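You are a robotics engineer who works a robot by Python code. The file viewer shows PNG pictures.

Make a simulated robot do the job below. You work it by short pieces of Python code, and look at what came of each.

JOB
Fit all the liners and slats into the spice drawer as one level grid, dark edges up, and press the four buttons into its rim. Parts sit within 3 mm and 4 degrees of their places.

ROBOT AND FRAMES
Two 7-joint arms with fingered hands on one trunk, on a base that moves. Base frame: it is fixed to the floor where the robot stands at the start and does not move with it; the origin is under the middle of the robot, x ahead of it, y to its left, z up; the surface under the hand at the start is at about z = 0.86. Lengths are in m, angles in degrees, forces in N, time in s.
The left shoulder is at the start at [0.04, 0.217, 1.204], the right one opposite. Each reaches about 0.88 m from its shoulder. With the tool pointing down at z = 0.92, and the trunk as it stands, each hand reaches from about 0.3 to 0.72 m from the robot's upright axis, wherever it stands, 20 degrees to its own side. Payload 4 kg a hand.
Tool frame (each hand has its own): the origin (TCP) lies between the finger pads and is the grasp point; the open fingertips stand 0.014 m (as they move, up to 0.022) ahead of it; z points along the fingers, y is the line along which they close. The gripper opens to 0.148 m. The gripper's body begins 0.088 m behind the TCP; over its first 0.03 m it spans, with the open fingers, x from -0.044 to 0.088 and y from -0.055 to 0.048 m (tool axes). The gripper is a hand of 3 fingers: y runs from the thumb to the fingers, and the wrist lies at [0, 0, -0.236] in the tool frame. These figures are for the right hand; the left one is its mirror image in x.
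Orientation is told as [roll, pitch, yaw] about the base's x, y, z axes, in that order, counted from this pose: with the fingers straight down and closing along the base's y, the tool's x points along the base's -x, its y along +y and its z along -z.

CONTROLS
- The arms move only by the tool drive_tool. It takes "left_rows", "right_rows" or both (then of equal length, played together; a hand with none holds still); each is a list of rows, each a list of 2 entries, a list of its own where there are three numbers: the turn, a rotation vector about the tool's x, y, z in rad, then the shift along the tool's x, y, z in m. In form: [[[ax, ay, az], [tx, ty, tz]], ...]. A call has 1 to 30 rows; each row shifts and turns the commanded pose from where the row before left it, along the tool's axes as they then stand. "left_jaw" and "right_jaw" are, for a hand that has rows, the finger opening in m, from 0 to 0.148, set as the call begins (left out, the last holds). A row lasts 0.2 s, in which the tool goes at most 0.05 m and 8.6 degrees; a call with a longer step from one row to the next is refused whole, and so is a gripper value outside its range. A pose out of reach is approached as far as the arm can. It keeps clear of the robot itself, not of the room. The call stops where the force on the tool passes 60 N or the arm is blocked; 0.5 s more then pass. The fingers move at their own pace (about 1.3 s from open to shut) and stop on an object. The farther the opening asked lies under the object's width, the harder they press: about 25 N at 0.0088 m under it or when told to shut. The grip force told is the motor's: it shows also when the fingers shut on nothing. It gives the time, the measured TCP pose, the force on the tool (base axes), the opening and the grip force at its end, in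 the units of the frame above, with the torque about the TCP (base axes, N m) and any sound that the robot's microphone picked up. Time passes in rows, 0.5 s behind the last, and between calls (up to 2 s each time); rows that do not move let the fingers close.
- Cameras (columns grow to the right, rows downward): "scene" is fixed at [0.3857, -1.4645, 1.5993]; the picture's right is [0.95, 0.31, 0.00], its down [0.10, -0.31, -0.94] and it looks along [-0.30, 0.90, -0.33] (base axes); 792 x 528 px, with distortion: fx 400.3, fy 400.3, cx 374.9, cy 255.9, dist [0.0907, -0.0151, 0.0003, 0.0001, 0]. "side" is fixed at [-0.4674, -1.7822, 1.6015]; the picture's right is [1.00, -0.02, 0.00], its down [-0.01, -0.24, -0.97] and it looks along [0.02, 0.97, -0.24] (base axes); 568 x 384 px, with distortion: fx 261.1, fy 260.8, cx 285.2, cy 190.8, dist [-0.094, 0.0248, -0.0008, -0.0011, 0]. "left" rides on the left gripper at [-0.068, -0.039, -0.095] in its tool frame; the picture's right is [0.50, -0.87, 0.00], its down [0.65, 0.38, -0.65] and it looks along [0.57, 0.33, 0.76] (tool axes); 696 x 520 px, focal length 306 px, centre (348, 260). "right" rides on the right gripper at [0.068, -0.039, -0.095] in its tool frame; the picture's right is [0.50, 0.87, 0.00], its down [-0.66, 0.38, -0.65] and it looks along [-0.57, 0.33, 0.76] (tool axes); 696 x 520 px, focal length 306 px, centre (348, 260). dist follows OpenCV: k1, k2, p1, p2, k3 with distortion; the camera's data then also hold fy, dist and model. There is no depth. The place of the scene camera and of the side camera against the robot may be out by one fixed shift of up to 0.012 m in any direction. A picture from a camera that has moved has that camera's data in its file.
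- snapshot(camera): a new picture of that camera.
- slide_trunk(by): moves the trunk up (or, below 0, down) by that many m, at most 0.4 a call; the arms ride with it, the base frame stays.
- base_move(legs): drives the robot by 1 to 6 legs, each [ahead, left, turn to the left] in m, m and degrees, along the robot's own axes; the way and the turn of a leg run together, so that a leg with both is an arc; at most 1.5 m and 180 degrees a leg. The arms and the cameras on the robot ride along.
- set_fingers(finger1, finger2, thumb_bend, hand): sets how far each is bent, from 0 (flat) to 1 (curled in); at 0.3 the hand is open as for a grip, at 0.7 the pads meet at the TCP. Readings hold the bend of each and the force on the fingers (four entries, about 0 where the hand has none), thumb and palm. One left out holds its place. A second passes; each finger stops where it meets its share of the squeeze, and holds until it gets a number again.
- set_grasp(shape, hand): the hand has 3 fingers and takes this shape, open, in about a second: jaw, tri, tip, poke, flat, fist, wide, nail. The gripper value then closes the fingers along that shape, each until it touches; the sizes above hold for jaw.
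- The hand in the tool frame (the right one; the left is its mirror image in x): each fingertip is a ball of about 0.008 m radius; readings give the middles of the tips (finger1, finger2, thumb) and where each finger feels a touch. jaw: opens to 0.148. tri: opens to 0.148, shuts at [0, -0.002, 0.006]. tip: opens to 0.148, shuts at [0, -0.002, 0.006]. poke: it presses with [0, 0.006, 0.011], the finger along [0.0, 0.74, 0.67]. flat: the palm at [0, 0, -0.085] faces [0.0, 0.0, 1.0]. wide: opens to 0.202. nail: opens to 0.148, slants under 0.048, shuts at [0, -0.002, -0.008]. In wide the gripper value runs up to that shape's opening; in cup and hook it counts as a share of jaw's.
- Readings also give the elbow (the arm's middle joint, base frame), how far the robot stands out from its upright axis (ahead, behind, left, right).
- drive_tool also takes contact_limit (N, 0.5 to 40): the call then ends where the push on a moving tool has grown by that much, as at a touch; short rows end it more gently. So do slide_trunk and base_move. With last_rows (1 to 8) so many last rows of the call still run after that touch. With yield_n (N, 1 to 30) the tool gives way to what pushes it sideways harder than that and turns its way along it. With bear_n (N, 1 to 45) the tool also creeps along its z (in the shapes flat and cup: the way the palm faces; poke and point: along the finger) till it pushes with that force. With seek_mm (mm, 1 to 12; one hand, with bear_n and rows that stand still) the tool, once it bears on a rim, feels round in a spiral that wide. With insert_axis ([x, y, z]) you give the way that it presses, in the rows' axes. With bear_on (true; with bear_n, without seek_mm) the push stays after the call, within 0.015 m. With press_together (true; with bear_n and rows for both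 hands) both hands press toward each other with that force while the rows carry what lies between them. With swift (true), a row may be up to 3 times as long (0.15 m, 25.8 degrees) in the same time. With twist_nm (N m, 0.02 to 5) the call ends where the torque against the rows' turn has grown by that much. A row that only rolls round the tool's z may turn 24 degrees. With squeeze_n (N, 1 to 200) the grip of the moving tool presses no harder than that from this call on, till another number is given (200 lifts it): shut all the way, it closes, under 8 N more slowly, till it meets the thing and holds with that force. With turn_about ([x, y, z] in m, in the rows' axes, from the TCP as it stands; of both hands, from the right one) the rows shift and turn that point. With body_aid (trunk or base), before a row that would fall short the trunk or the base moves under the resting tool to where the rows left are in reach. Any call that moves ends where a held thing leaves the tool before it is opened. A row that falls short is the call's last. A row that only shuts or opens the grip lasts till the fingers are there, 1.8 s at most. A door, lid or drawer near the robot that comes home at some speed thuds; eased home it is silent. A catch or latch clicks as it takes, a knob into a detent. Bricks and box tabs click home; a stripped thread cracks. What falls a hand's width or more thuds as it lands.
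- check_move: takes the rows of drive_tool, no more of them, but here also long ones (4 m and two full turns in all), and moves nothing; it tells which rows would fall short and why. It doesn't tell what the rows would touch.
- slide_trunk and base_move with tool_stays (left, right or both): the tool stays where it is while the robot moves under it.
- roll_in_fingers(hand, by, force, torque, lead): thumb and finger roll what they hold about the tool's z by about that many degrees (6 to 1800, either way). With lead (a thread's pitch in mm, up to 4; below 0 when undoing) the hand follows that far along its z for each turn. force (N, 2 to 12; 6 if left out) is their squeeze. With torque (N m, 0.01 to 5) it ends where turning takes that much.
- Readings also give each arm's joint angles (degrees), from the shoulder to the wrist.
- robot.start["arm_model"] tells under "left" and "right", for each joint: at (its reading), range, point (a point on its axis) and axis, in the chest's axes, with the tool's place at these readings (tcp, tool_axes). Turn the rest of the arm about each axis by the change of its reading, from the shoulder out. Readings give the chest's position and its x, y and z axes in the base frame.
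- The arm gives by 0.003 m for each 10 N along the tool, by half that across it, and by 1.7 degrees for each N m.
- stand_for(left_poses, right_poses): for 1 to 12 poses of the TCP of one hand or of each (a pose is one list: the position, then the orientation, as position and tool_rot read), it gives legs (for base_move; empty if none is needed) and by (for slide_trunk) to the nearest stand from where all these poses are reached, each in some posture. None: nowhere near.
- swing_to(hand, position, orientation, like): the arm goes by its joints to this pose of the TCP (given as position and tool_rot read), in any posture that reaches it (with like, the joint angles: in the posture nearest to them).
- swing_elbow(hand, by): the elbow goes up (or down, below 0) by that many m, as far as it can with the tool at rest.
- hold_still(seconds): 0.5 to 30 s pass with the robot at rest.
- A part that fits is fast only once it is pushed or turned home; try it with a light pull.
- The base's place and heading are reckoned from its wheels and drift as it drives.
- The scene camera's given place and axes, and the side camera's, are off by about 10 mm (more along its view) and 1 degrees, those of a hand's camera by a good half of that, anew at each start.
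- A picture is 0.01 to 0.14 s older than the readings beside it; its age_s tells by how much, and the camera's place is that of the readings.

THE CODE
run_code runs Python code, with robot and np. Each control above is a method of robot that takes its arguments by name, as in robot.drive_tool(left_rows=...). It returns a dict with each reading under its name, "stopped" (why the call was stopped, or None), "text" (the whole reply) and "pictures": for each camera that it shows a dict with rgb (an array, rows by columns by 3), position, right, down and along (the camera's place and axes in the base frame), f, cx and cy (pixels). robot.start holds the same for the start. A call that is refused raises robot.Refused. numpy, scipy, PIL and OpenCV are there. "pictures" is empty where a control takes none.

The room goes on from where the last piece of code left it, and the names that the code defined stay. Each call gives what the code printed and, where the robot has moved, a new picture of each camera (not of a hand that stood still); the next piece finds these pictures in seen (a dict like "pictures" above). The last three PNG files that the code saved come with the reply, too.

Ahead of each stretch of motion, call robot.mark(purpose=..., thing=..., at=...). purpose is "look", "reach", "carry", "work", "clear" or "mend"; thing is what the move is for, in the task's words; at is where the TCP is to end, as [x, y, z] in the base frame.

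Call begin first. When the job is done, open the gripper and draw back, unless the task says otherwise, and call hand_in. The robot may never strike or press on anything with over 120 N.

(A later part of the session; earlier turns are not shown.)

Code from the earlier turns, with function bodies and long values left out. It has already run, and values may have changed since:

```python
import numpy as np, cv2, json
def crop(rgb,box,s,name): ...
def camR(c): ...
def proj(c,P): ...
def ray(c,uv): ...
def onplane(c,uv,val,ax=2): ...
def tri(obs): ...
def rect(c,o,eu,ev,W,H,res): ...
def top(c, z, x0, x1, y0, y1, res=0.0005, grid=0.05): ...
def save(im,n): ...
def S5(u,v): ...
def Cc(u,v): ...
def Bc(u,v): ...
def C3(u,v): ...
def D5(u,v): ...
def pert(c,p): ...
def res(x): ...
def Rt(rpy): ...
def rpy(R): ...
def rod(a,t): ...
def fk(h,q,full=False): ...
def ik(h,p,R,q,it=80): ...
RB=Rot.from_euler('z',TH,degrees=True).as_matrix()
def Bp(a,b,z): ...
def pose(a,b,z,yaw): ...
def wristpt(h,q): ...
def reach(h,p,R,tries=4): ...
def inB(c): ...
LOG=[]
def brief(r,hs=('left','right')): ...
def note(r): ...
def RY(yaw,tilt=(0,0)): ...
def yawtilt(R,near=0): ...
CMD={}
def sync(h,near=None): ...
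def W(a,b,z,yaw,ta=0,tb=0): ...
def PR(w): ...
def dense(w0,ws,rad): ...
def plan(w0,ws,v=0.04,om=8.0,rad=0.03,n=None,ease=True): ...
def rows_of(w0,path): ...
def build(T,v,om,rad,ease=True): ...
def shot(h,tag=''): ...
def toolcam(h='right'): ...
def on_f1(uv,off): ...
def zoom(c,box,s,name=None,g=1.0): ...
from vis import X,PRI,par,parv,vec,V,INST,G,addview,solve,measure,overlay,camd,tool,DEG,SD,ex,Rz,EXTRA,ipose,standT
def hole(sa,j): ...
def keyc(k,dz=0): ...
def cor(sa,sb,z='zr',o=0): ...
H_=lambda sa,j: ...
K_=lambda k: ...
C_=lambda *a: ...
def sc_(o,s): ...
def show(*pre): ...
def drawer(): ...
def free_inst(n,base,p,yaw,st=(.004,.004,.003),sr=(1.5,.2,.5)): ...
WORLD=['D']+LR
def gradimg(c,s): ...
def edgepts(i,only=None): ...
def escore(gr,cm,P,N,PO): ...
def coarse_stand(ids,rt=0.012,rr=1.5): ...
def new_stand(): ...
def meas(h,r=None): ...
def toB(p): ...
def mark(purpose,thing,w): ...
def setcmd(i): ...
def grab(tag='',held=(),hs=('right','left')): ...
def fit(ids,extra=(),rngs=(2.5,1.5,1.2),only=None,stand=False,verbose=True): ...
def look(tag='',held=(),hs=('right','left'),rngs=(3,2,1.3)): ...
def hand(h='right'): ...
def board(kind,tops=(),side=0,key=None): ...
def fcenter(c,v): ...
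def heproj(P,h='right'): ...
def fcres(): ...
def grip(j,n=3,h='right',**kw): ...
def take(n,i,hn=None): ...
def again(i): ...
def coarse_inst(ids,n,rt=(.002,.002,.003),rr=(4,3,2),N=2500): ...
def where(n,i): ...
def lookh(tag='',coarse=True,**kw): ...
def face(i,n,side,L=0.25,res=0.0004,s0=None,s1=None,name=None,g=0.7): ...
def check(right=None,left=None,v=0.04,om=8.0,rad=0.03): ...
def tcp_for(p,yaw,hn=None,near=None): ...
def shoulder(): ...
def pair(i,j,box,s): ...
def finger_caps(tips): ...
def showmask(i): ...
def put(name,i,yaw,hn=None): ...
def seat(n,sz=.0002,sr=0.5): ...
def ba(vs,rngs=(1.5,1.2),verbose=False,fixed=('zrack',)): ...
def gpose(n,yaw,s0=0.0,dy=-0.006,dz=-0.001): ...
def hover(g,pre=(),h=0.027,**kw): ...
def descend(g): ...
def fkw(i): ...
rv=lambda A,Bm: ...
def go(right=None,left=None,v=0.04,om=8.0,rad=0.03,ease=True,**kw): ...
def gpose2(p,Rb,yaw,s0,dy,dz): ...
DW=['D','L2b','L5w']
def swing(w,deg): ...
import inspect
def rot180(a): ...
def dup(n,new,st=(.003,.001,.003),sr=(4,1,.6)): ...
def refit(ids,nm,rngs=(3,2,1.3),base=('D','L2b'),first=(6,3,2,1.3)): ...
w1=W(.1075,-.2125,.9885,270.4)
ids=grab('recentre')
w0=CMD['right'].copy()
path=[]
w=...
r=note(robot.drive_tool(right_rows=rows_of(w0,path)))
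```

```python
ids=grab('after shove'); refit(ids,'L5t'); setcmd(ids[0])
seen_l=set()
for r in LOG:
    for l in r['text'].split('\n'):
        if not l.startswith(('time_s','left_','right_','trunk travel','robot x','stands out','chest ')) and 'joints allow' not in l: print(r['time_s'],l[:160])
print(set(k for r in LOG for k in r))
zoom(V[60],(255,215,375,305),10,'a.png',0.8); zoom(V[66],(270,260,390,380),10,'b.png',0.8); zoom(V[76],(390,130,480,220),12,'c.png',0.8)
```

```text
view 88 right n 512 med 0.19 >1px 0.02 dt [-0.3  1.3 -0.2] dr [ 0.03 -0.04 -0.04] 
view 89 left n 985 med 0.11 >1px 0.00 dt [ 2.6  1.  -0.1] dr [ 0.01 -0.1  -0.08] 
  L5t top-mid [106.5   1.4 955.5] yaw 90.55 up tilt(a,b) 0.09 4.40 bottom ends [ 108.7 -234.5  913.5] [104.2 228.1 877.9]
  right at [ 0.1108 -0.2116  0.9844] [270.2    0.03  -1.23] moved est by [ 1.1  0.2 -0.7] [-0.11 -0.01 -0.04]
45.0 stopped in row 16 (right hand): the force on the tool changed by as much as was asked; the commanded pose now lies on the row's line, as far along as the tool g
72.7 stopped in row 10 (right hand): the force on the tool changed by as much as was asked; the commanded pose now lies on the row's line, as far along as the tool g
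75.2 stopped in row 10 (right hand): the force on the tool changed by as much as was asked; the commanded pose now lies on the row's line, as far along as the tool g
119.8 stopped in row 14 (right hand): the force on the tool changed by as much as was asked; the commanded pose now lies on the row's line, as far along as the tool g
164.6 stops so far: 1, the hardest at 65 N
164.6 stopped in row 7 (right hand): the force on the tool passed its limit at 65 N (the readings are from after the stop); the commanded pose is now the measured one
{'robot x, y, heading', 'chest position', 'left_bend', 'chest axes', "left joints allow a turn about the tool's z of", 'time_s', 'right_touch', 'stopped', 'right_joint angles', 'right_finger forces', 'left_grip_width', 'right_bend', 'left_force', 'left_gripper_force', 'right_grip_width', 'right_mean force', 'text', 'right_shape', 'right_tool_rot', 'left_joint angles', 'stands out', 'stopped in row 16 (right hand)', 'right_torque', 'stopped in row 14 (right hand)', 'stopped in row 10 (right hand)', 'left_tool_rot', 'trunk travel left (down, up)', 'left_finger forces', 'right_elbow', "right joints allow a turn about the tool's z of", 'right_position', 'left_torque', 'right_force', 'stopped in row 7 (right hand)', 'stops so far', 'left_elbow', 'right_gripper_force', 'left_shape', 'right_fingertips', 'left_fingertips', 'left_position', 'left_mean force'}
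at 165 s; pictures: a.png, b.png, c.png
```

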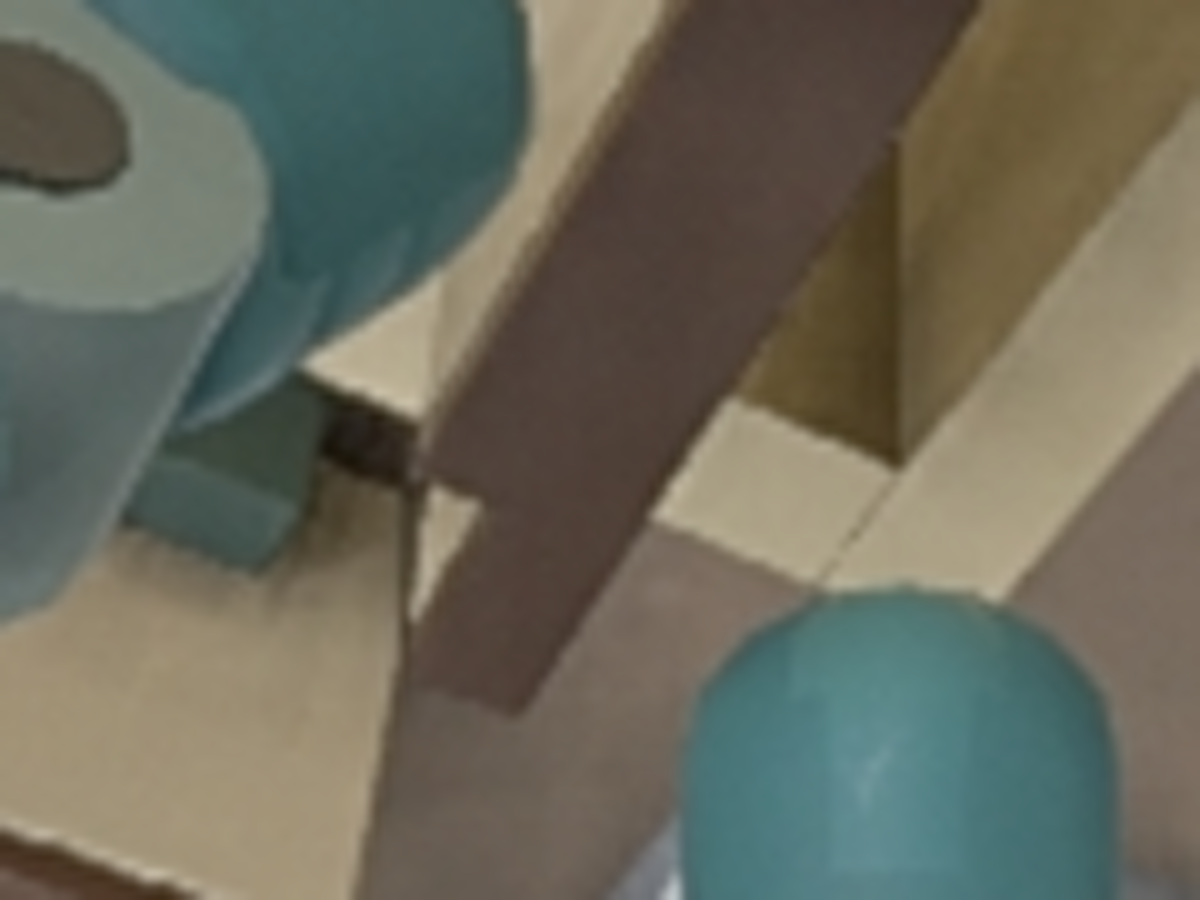

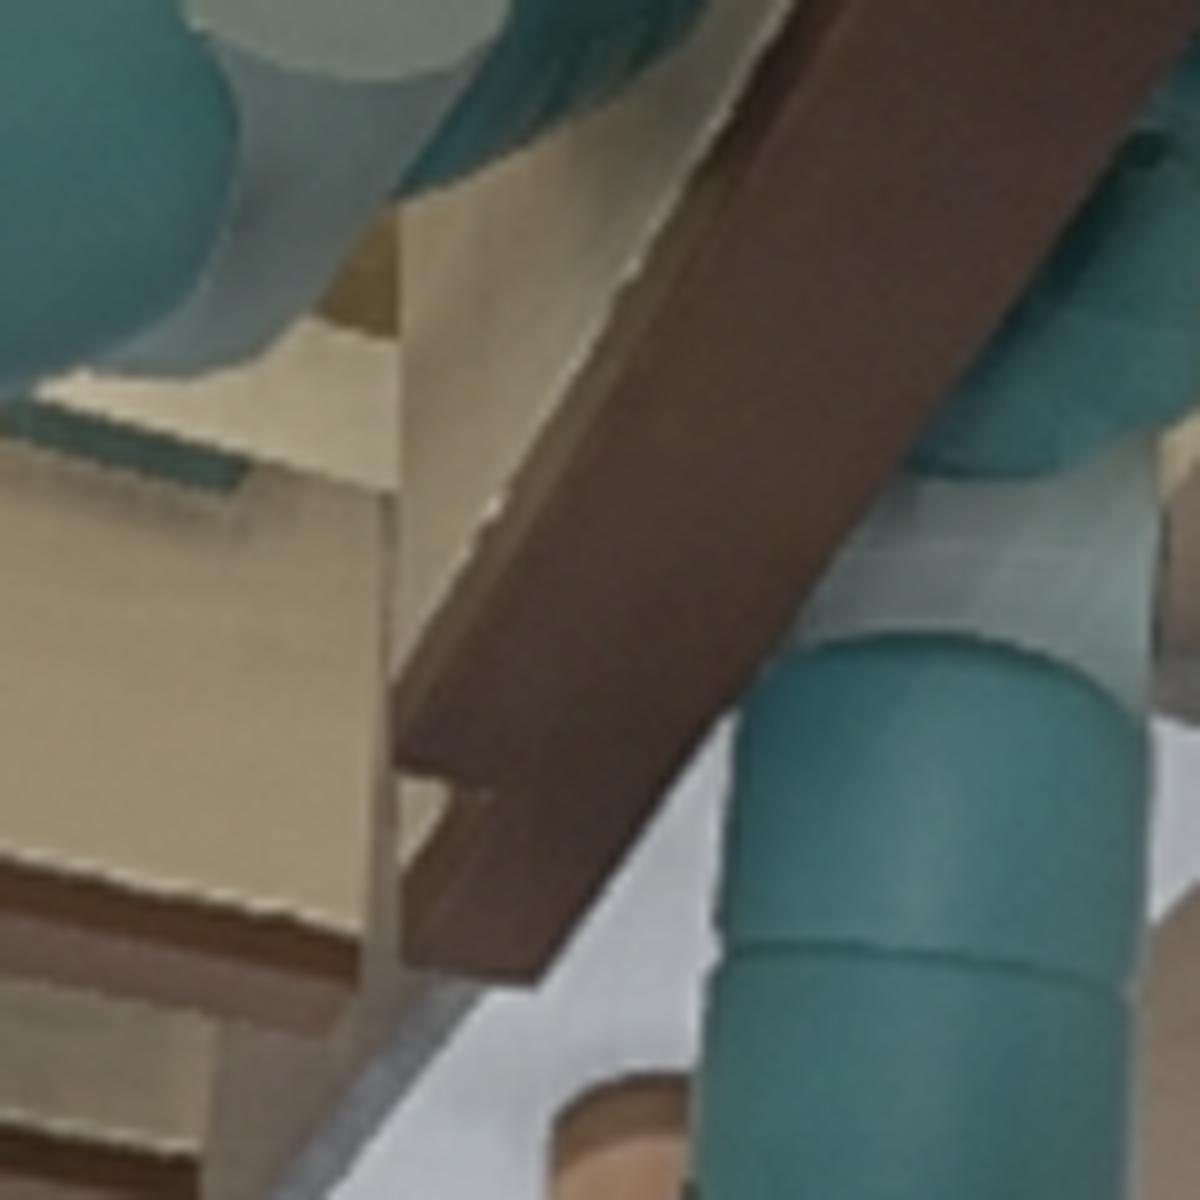

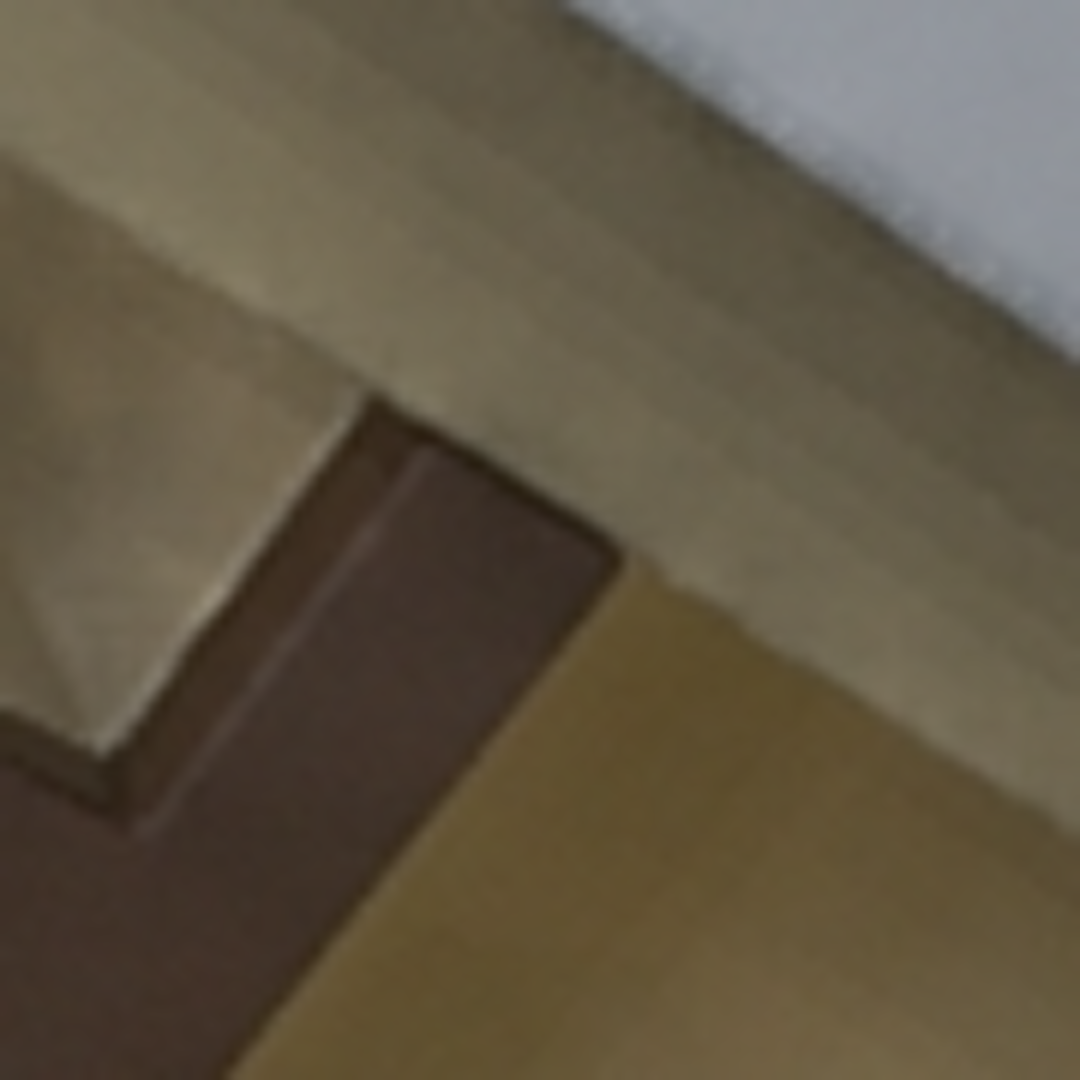

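```python
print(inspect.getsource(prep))
import vis
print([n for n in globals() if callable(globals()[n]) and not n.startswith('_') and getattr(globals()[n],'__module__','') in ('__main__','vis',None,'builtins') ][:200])
zoom(V[89],(395,370,515,520),7,'a.png',0.8)
zoom(V[77],(430,90,696,330),4,'b.png',0.8)
```

```text
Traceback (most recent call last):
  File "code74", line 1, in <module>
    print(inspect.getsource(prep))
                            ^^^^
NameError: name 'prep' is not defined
at 165 s; pictures: none, as the robot has not moved
```

```python
import vis
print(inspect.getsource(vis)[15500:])
zoom(V[89],(395,370,515,520),7,'a.png',0.8)
zoom(V[77],(430,90,696,330),4,'b.png',0.8)
```

```text
at 165 s; pictures: a.png, b.png
```

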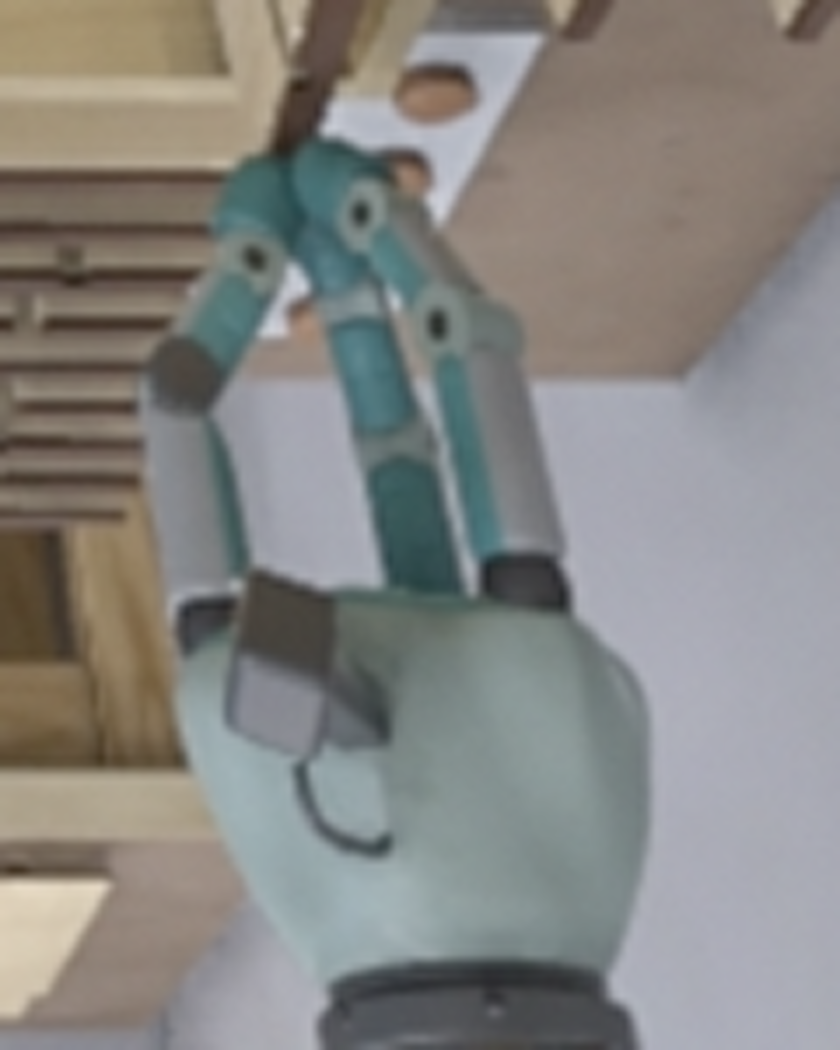

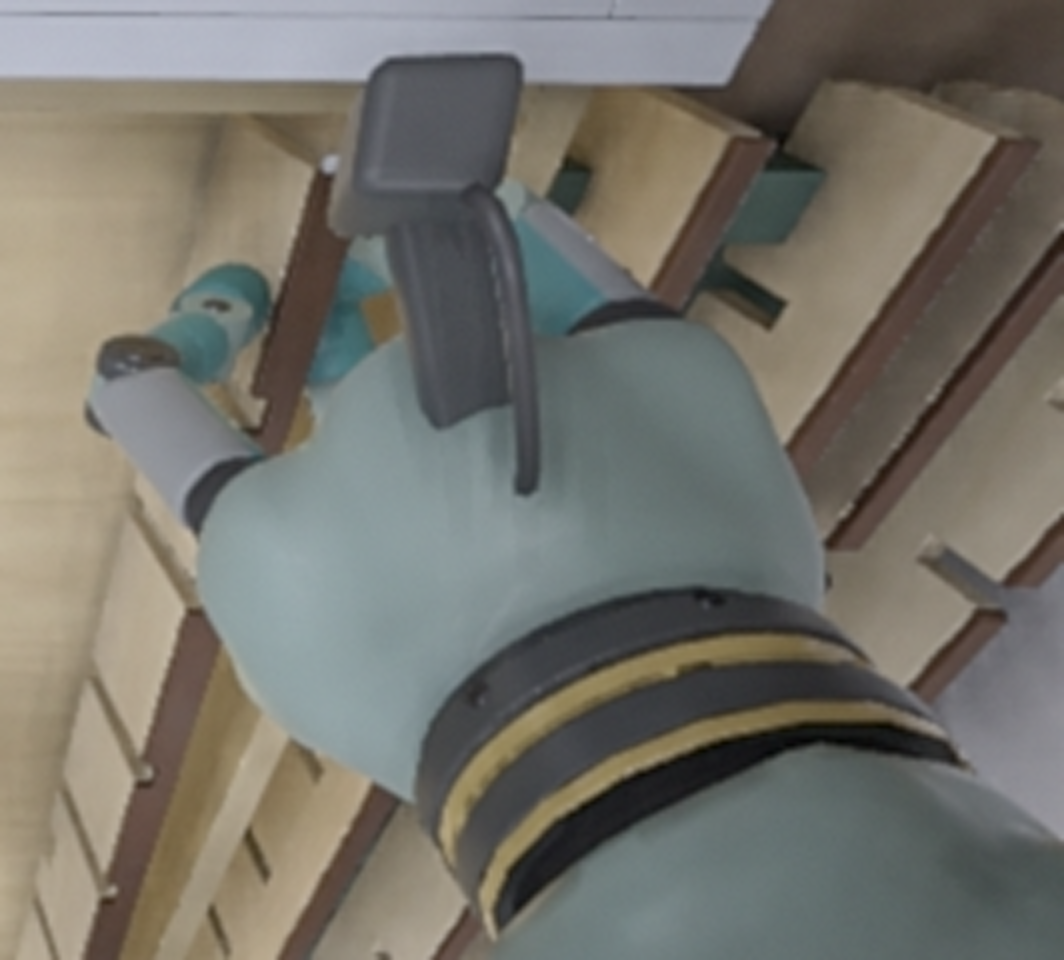

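```python
print(CMD['right'])
pth=[W(.1125,-.205,.992,270.5),W(.1135,-.192,.985,270.5,0,-3),W(.1130,-.192,.934,270.5,0,-9),W(.1125,-.192,.934,270.5,0,-14),W(.085,-.192,.93,270.5,0,-30)]
check(right=pth,v=0.02)
```

```text
['caps_world', 'finger_caps']
[  0.1108  -0.2116   0.9844 270.1998   0.0346  -1.2315]
right hand would fall short: row 8 (row 8: joint 4 at its end (1 is at the shoulder); short by 0.006 m and 3.0 degrees; the last pose is in reach with the trunk moved by 0.05 m; with body_aid the robot looks for a place from which the rows are in reach)
at 165 s; pictures: scene, side
```

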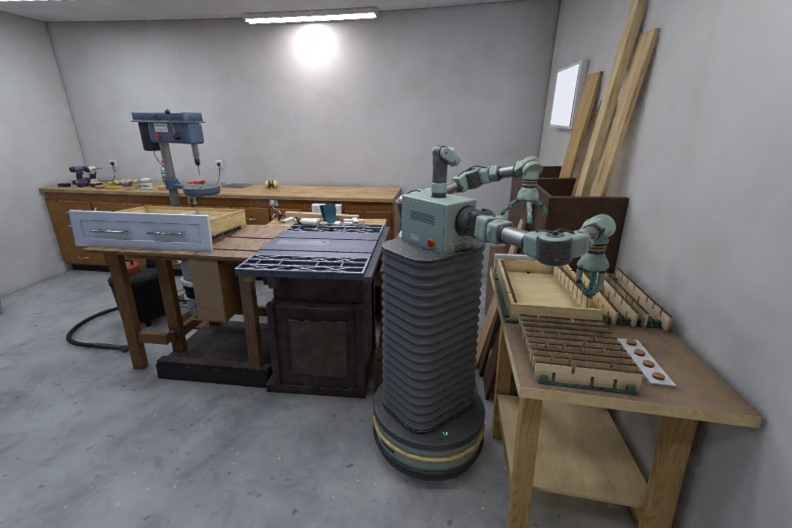

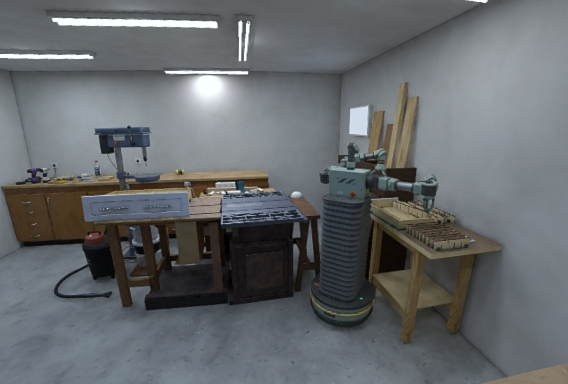

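```python
g=W(.1130,-.192,.936,270.5,0,-9)
mark('mend','far long liner',g)
r=go(right=[W(.1120,-.208,.993,270.5),W(.1135,-.192,.993,270.5,0,-3)],v=0.006,rad=0.004,right_jaw=0.031,still=3); hand()
ids=grab('over high end open'); fit(ids,only=DW,rngs=(4,2,1.3)); setcmd(ids[0])
r=go(right=[W(.1135,-.192,.975,270.5,0,-4),g],v=0.006,rad=0.004,contact_limit=6); hand()
ids=grab('deep straddle'); fit(ids,only=DW,rngs=(4,2,1.3)); setcmd(ids[0])
zoom(V[ids[1]],(380,320,520,500),6,'a.png',0.8)
```

```text
t=166.6 right cmd [ 0.1135 -0.192   0.993 ] [270.5   0.   -3. ] err [0.  0.4 0.8 0.1 0.3 0.1] F [-0.  -0.7 -0.4] T [-0.01  0.01  0.  ] w 0.0305 g 0.1 q [  86  108  -80  121 -126  114 -158]
   ['stops so far: 1, the hardest at 65 N']
  tips [[20.1, 11.5, 5.9], [-20.1, 12.6, 6.2], [0.0, -22.6, 6.1]] ff [0.1, 0.1, 0.0, 0.1, 0.0, 0.0] w 0.0305 g 0.1 []
view 90 right n 500 med 0.20 >1px 0.03 dt [0.2 0.7 0.5] dr [ 0.02  0.01 -0.06] 
view 91 left n 991 med 0.11 >1px 0.00 dt [ 2.7  0.9 -0.2] dr [ 0.02 -0.08 -0.09] 
  right at [ 0.1136 -0.1913  0.9939] [270.67   0.28  -2.85] moved est by [0.1 0.7 0.9] [0.17 0.28 0.15]
t=169.7 right cmd [ 0.113 -0.192  0.936] [270.5   0.   -9. ] err [-2.  -2.3  2.2 -0.2 -0.2  0. ] F [ 0.2 -0.2  0.7] T [ 0.01 -0.    0.01] w 0.0305 g 0.0 q [  85  111  -90  127 -130   98 -146]
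   ['stops so far: 1, the hardest at 65 N']
  tips [[20.1, 11.5, 5.9], [-20.1, 12.6, 6.2], [0.0, -22.6, 6.1]] ff [0.0, 0.0, 0.1, 0.1, 0.0, 0.0] w 0.0305 g 0.0 []
view 92 right n 214 med 0.41 >1px 0.16 dt [ 0.8  0.3 -0.5] dr [-0.02 -0.1  -0.02] 
view 93 left n 969 med 0.11 >1px 0.00 dt [ 2.8  0.9 -0.2] dr [ 0.02 -0.08 -0.09] 
  right at [ 0.112  -0.1949  0.9375] [270.36  -0.21  -9.13] moved est by [-1.  -2.9  1.5] [-0.14 -0.21 -0.13]
at 170 s; pictures: scene, right, side, a.png
```

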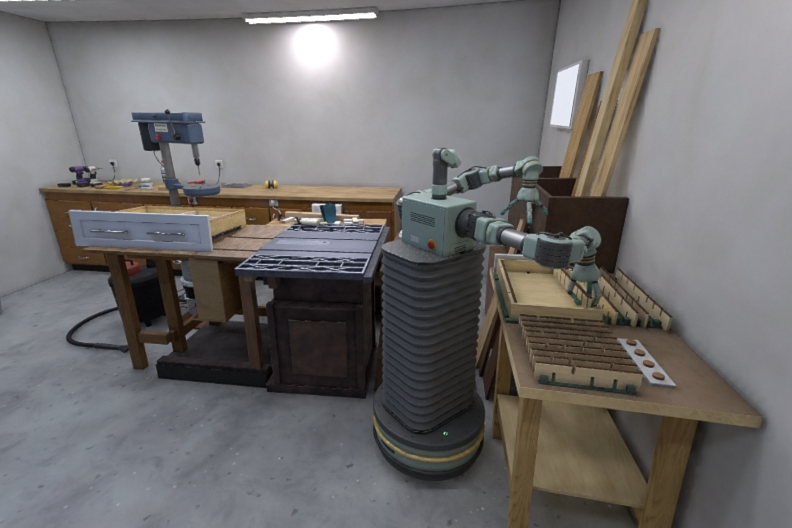

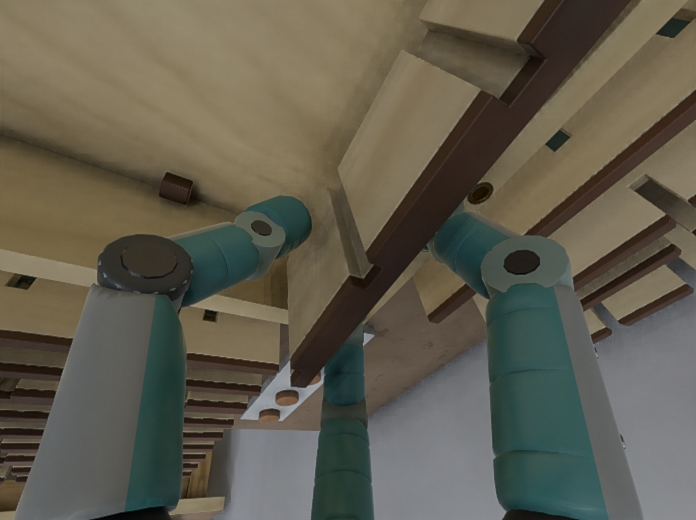

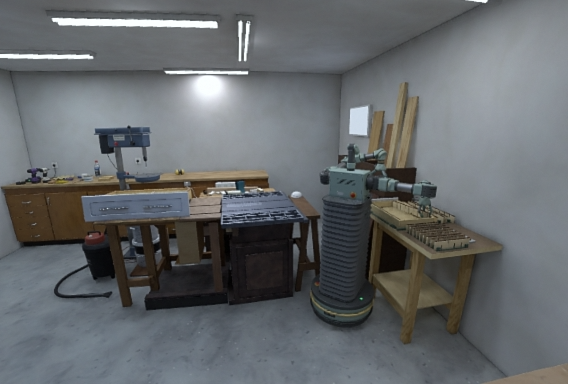

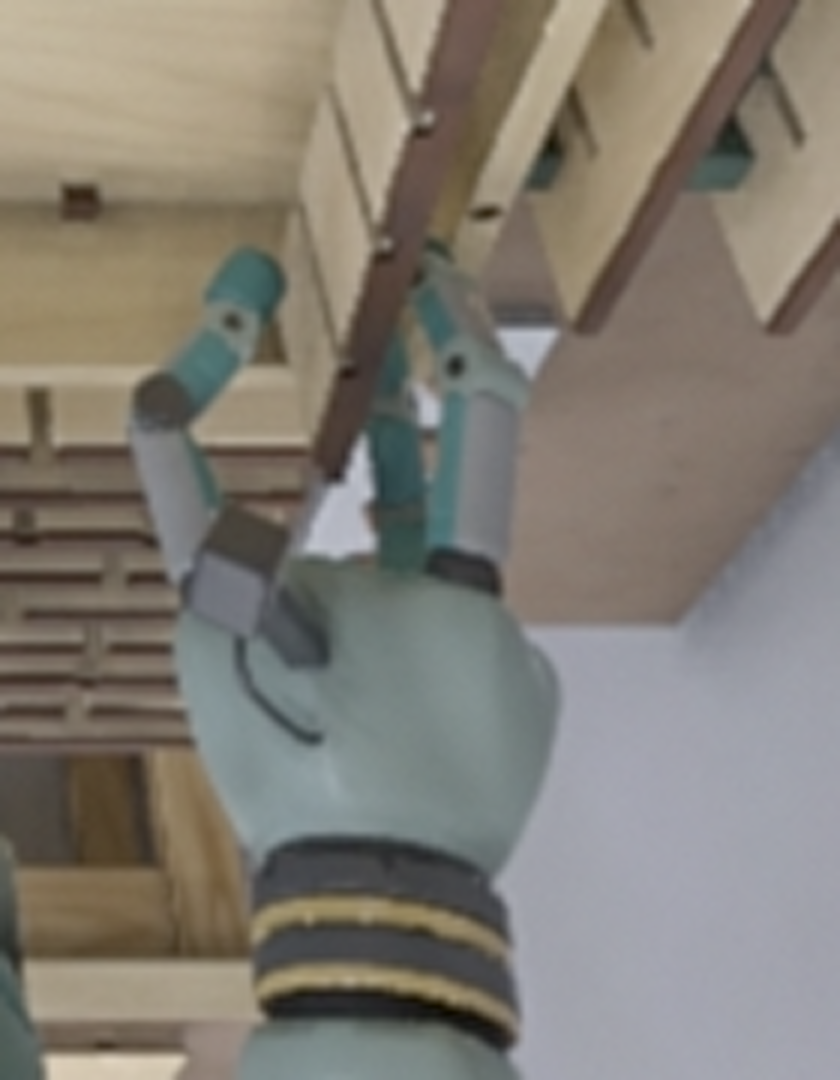

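```python
w=W(.102,-.194,.934,270.5,0,-19)
mark('mend','far long liner',w)
r=go(right=[W(.111,-.194,.936,270.5,0,-15),w],v=0.003,om=1.2,rad=0.002,right_jaw=0.0,still=2); hand(); print(meas('right')[0]); CMD['right']=w.copy()
ids=grab('lever 1'); refit(ids,'L5a1',first=(4,3,2,1.3))
zoom(V[ids[1]],(380,320,520,500),6,'a.png',0.8)
```

```text
t=172.3 right cmd [ 0.102 -0.194  0.934] [270.5   0.  -19. ] err [ 8.3  1.5 -3.1  0.5 -0.1  0.9] F [19.3 -5.6  5.8] T [0.02 0.93 0.21] w 0.0105 g 24.9 q [  85  114  -93  135 -139   92 -136]
   ['stops so far: 1, the hardest at 65 N']
  tips [[4.9, 8.8, 5.7], [-5.5, 8.1, 5.5], [0.2, -14.5, 3.9]] ff [9.3, 14.5, 0.1, 0.0, 23.0, 0.0] w 0.0105 g 24.9 [('right_touch', [[0.0288, 0.014, -0.0304], [-0.0313, 0.0153, -0.0346], [-0.0008, -0.0099, 0.0044]])]
[ 0.1103 -0.1925  0.9309]
view 94 right n 273 med 0.10 >1px 0.05 dt [ 0.8  0.3 -0.1] dr [-0.   -0.02 -0.02] 
view 95 left n 962 med 0.12 >1px 0.00 dt [ 2.   0.7 -0.3] dr [ 0.06 -0.07 -0.11] 
  L5a1 top-mid [106.6   1.4 955.5] yaw 90.55 up tilt(a,b) -0.14 4.34 bottom ends [ 108.9 -234.5  913.3] [104.5 228.1 878.1]
at 172 s; pictures: scene, right, side, a.png
```

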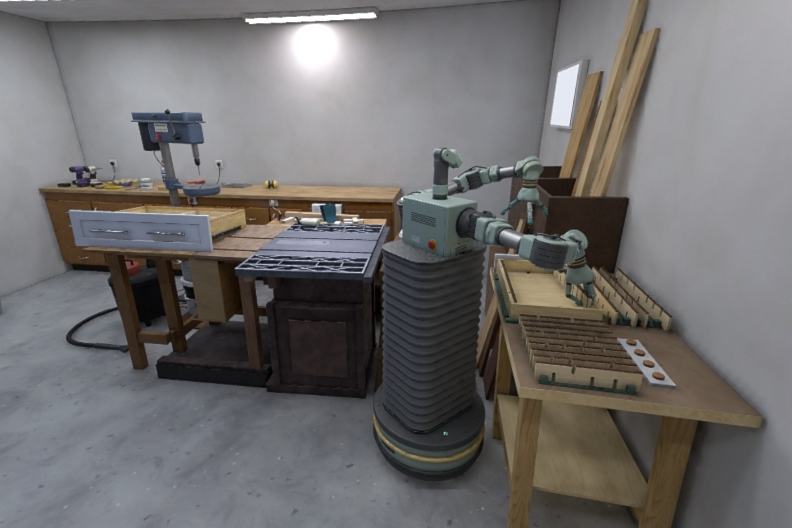

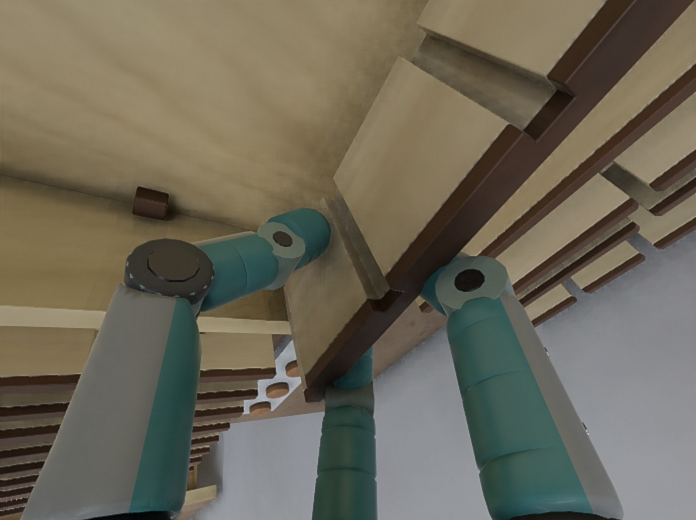

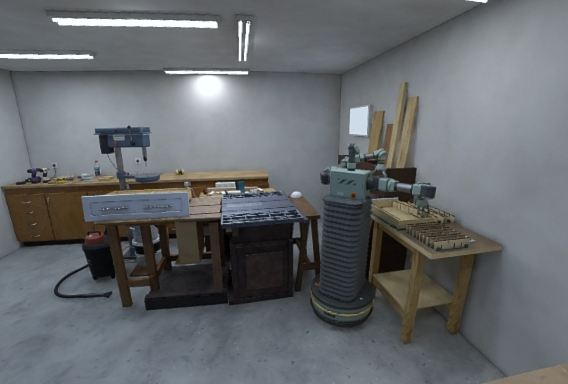

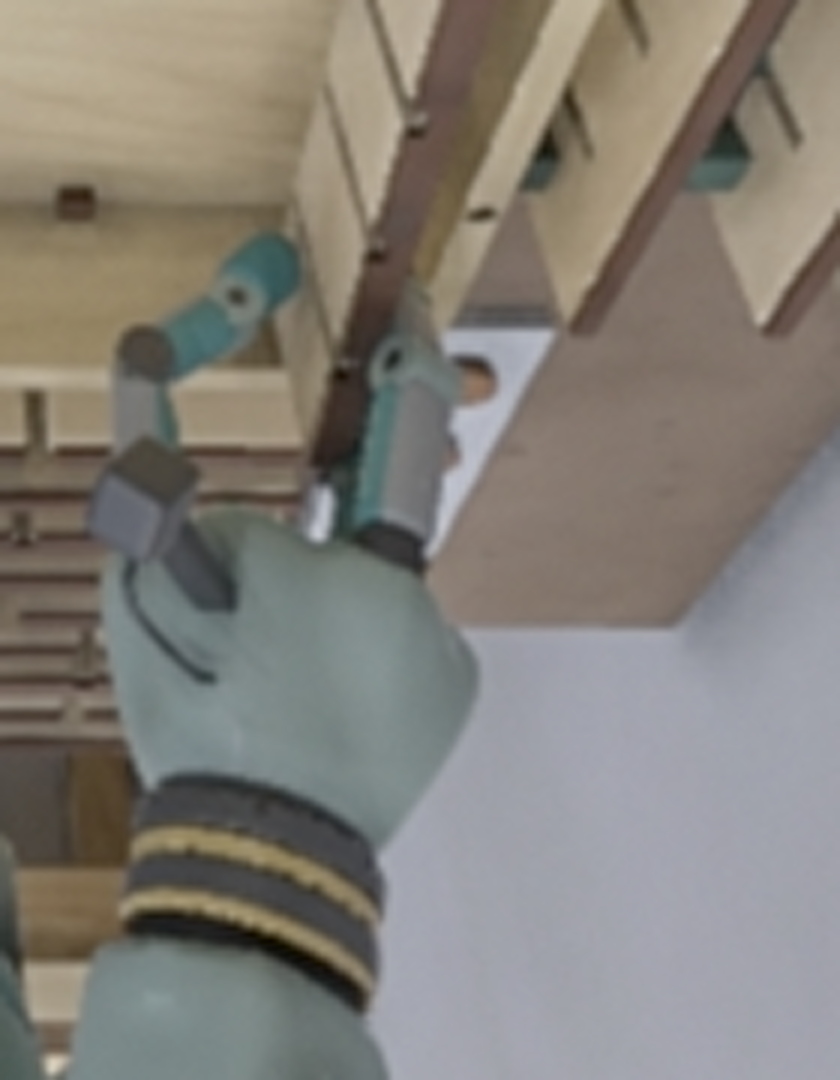

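```python
am=robot.start['arm_model']['right']
print({k:(v if k!='joints' else None) for k,v in am.items()} if isinstance(am,dict) else am)
try: print([j['range'] for j in am['joints']])
except Exception as e: print(e)
check(right=[W(.087,-.194,.931,270.5,0,-22)],v=0.003)
```

```text
{'at': [112.41, 31.68, -72.61, 115.31, -109.71, 135.21, 130.81], 'range': [[-66.0, 170.0], [-23.0, 147.0], [-147.0, 147.0], [2.0, 144.0], [-164.0, 164.0], [-164.0, 164.0], [-172.0, 172.0]], 'point': [[0.035, -0.1466, 0.0009], [0.035, -0.2168, 0.0009], [0.1211, -0.2743, 0.0368], [0.3324, -0.3842, 0.1346], [0.3562, -0.3028, 0.1748], [0.3522, -0.1217, 0.2284], [0.3525, -0.1216, 0.1734]], 'axis': [[0.0, -1.0, -0.0002], [0.385, 0.0002, -0.9229], [0.7854, -0.5252, 0.3275], [-0.5122, -0.2544, 0.8203], [-0.0216, 0.9586, 0.2839], [-0.5612, 0.6579, -0.5023], [0.0062, 0.0021, -1.0]], 'slides': [False, False, False, False, False, False, False], 'tcp': [0.3536, -0.1212, -0.0073], 'tool_axes': [[-1.0, 0.0025, -0.0062], [0.0025, 1.0, 0.0021], [0.0062, 0.0021, -1.0]]}
'joints'
every row is in reach
at 172 s; pictures: scene, side
```

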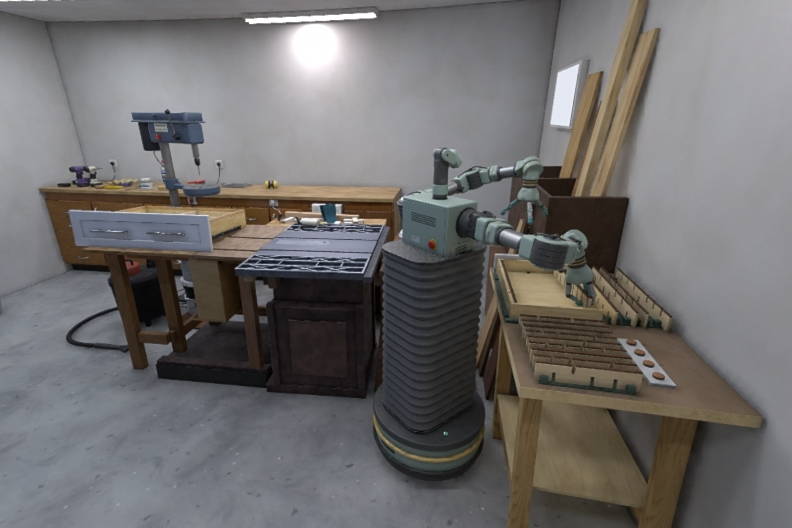

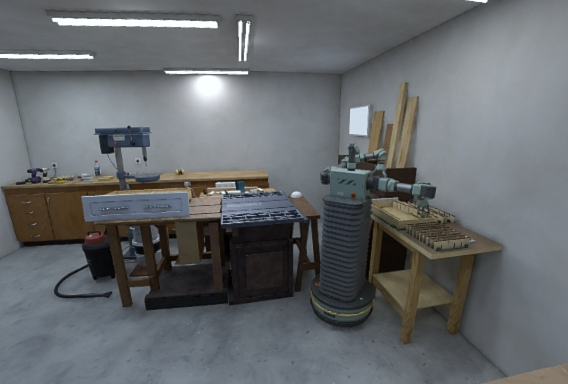

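```python
w=W(.094,-.193,.932,270.5,0,-24)
mark('mend','far long liner',w)
r=go(right=[w],v=0.002,om=1.2,still=2); hand(); print(meas('right')[0]); CMD['right']=w.copy()
ids=grab('lever 2'); refit(ids,'L5a2',first=(4,3,2,1.3))
zoom(V[ids[1]],(380,320,520,500),6,'a.png',0.8)
```

```text
t=174.2 right cmd [ 0.094 -0.193  0.932] [270.5   0.  -24. ] err [15.9  0.9  0.5  0.5  0.2  3. ] F [40.  -8.7  7.9] T [-0.02  2.39  0.35] w 0.0121 g 25.2 q [  84  115  -94  138 -143   90 -133]
   ['stops so far: 1, the hardest at 65 N']
  tips [[4.1, 10.5, 6.2], [-4.5, 11.8, 6.1], [-0.5, -14.0, 2.6]] ff [27.1, 35.8, 0.0, 0.0, 24.4, 0.0] w 0.0121 g 25.2 [('right_touch', [[0.029, 0.0161, -0.0305], [-0.0305, 0.0187, -0.0344], [0.0008, -0.0091, 0.0041]])]
[ 0.1099 -0.1921  0.9325]
view 96 right n 350 med 0.15 >1px 0.03 dt [1.1 0.8 1.4] dr [ 0.03 -0.04 -0.06] 
view 97 left n 967 med 0.13 >1px 0.01 dt [ 1.2  0.7 -0.3] dr [ 0.06 -0.05 -0.12] 
  L5a2 top-mid [105.9   1.8 956.5] yaw 90.54 up tilt(a,b) -1.33 4.27 bottom ends [ 109.5 -234.   914.1] [105.1 228.6 879.4]
at 174 s; pictures: scene, right, side, a.png
```

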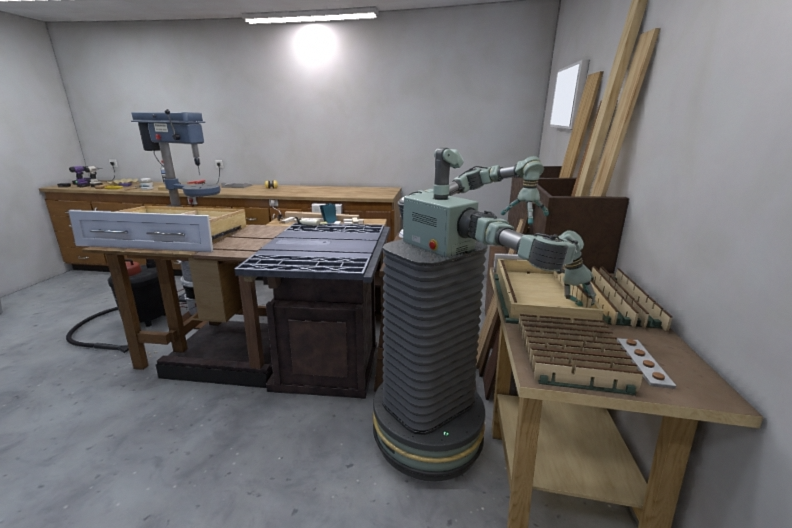

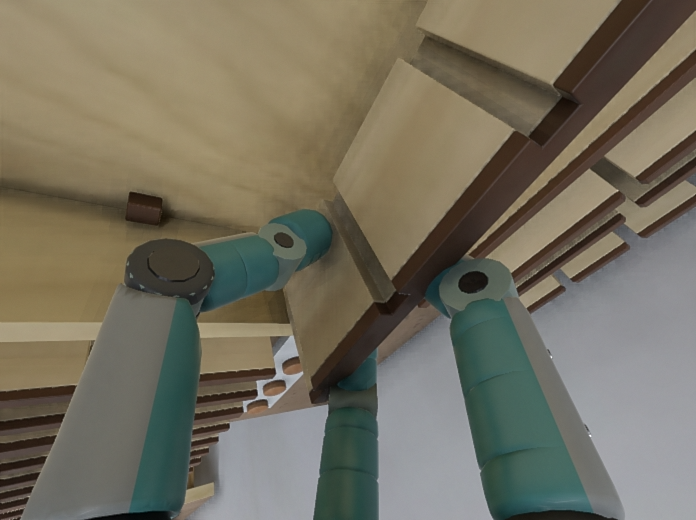

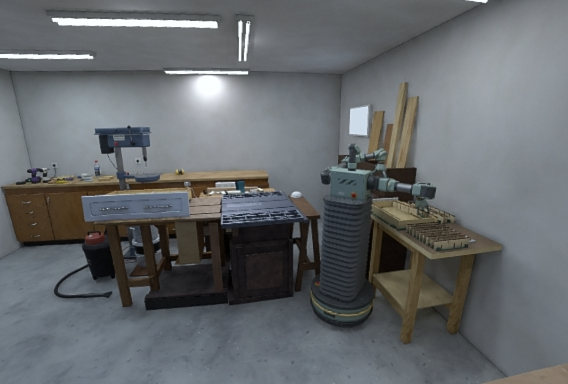

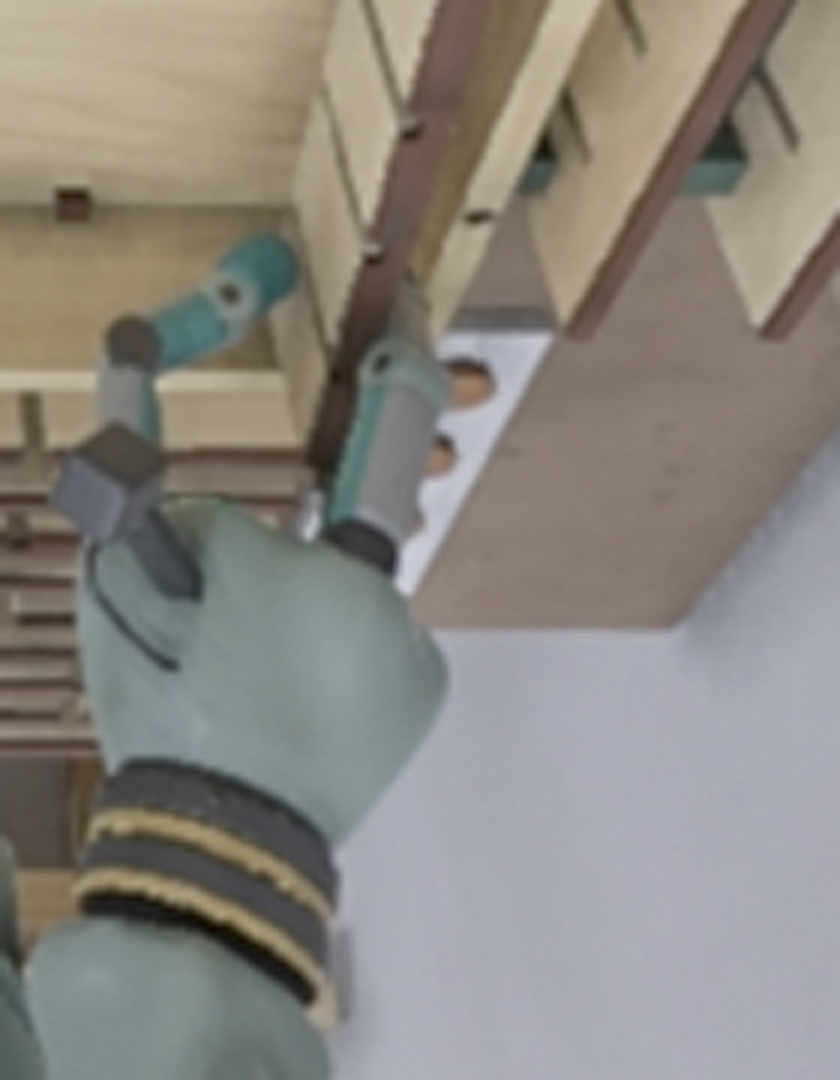

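```python
save(np.hstack([zoom(V[i],(455,95,565,235),5,None,0.8) for i in (93,95,97)]),'a.png')
def leftonly(i,nm):
    dup(DW[-1],nm); V[i]['insts']=[n for n in V[i]['insts'] if not n.startswith('L5')]+[nm]; V[i]['obs']={}
    fit([i],only=['D','L2b'],rngs=(2,1.3),verbose=False); fit([i],extra=[nm],only=['D','L2b',nm],rngs=(2,1.3),verbose=False); where(nm,i)
for i in (93,95,97): leftonly(i,'L5l%d'%i)
DW[-1]='L5a2'; WORLD[-1]='L5a2'; print(WORLD,DW)
```

```text
L5l93 top-mid [106.4   1.7 956.3] yaw 90.54 up tilt(a,b) -0.03 4.56 bottom ends [ 108.6 -234.3  914.9] [104.2 228.2 878. ]
  L5l95 top-mid [106.3   1.8 956.3] yaw 90.54 up tilt(a,b) -0.18 4.48 bottom ends [ 108.7 -234.2  914.7] [104.3 228.4 878.4]
  L5l97 top-mid [106.2   1.8 956.5] yaw 90.51 up tilt(a,b) -0.62 4.50 bottom ends [ 108.9 -234.2  914.9] [104.8 228.4 878.4]
['D', 'L1', 'L3', 'L4', 'L6', 'L2b', 'L5a2'] ['D', 'L2b', 'L5a2']
at 174 s; pictures: a.png
```

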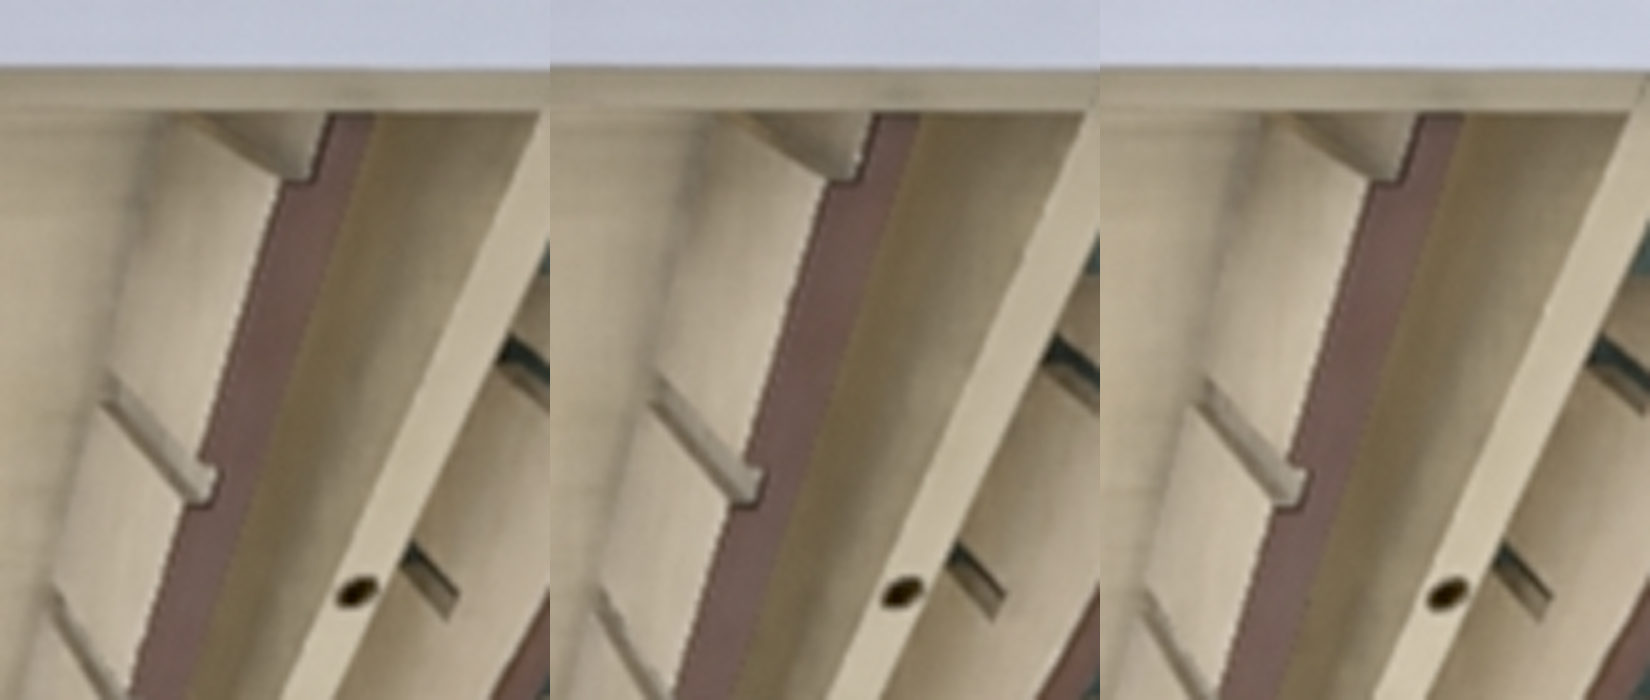

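```python
w=W(.0915,-.192,.930,270.5,0,-27.5)
check(right=[w],v=0.002,om=1.2)
mark('mend','far long liner',w)
r=go(right=[w],v=0.002,om=1.0,still=3); hand(); print(meas('right')[0]); CMD['right']=w.copy()
ids=grab('lever 3'); refit(ids,'L5a3',first=(4,3,2,1.3))
leftonly(ids[1],'L5l%d'%ids[1]); DW[-1]='L5a3'; WORLD[-1]='L5a3'
save(np.hstack([zoom(V[i],(455,95,565,235),5,None,0.8) for i in (93,97,ids[1])]),'a.png')
```

```text
every row is in reach
t=176.1 right cmd [ 0.0915 -0.192   0.93  ] [270.5   0.  -27.5] err [16.8  0.7  0.9  0.8  0.6  3.7] F [ 44.4 -10.7  13.7] T [-0.06  2.99  0.37] w 0.013 g 24.7 q [  84  116  -94  141 -145   89 -131]
   ['stops so far: 1, the hardest at 65 N']
  tips [[4.1, 14.5, 5.5], [-5.3, 13.8, 6.4], [-0.5, -13.5, 2.5]] ff [33.1, 41.8, 0.0, 0.0, 29.5, 0.0] w 0.013 g 24.7 [('right_touch', [[0.0279, 0.0179, -0.0296], [-0.0319, 0.0204, -0.0347], [-0.0001, -0.0095, 0.005]])]
[ 0.1083 -0.1913  0.9309]
view 98 right n 187 med 0.23 >1px 0.08 dt [-0.2  0.2 -0.4] dr [-0.02  0.02  0.  ] 
view 99 left n 967 med 0.12 >1px 0.01 dt [ 1.3  0.7 -0.3] dr [ 0.05 -0.05 -0.13] 
  L5a3 top-mid [106.1   1.7 956.3] yaw 90.50 up tilt(a,b) -0.71 4.44 bottom ends [ 108.9 -234.2  914.5] [104.9 228.4 878.5]
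  L5l99 top-mid [106.1   1.7 956.5] yaw 90.47 up tilt(a,b) -0.82 4.55 bottom ends [ 108.9 -234.3  915.1] [105.1 228.2 878.2]
at 176 s; pictures: scene, side, a.png
```

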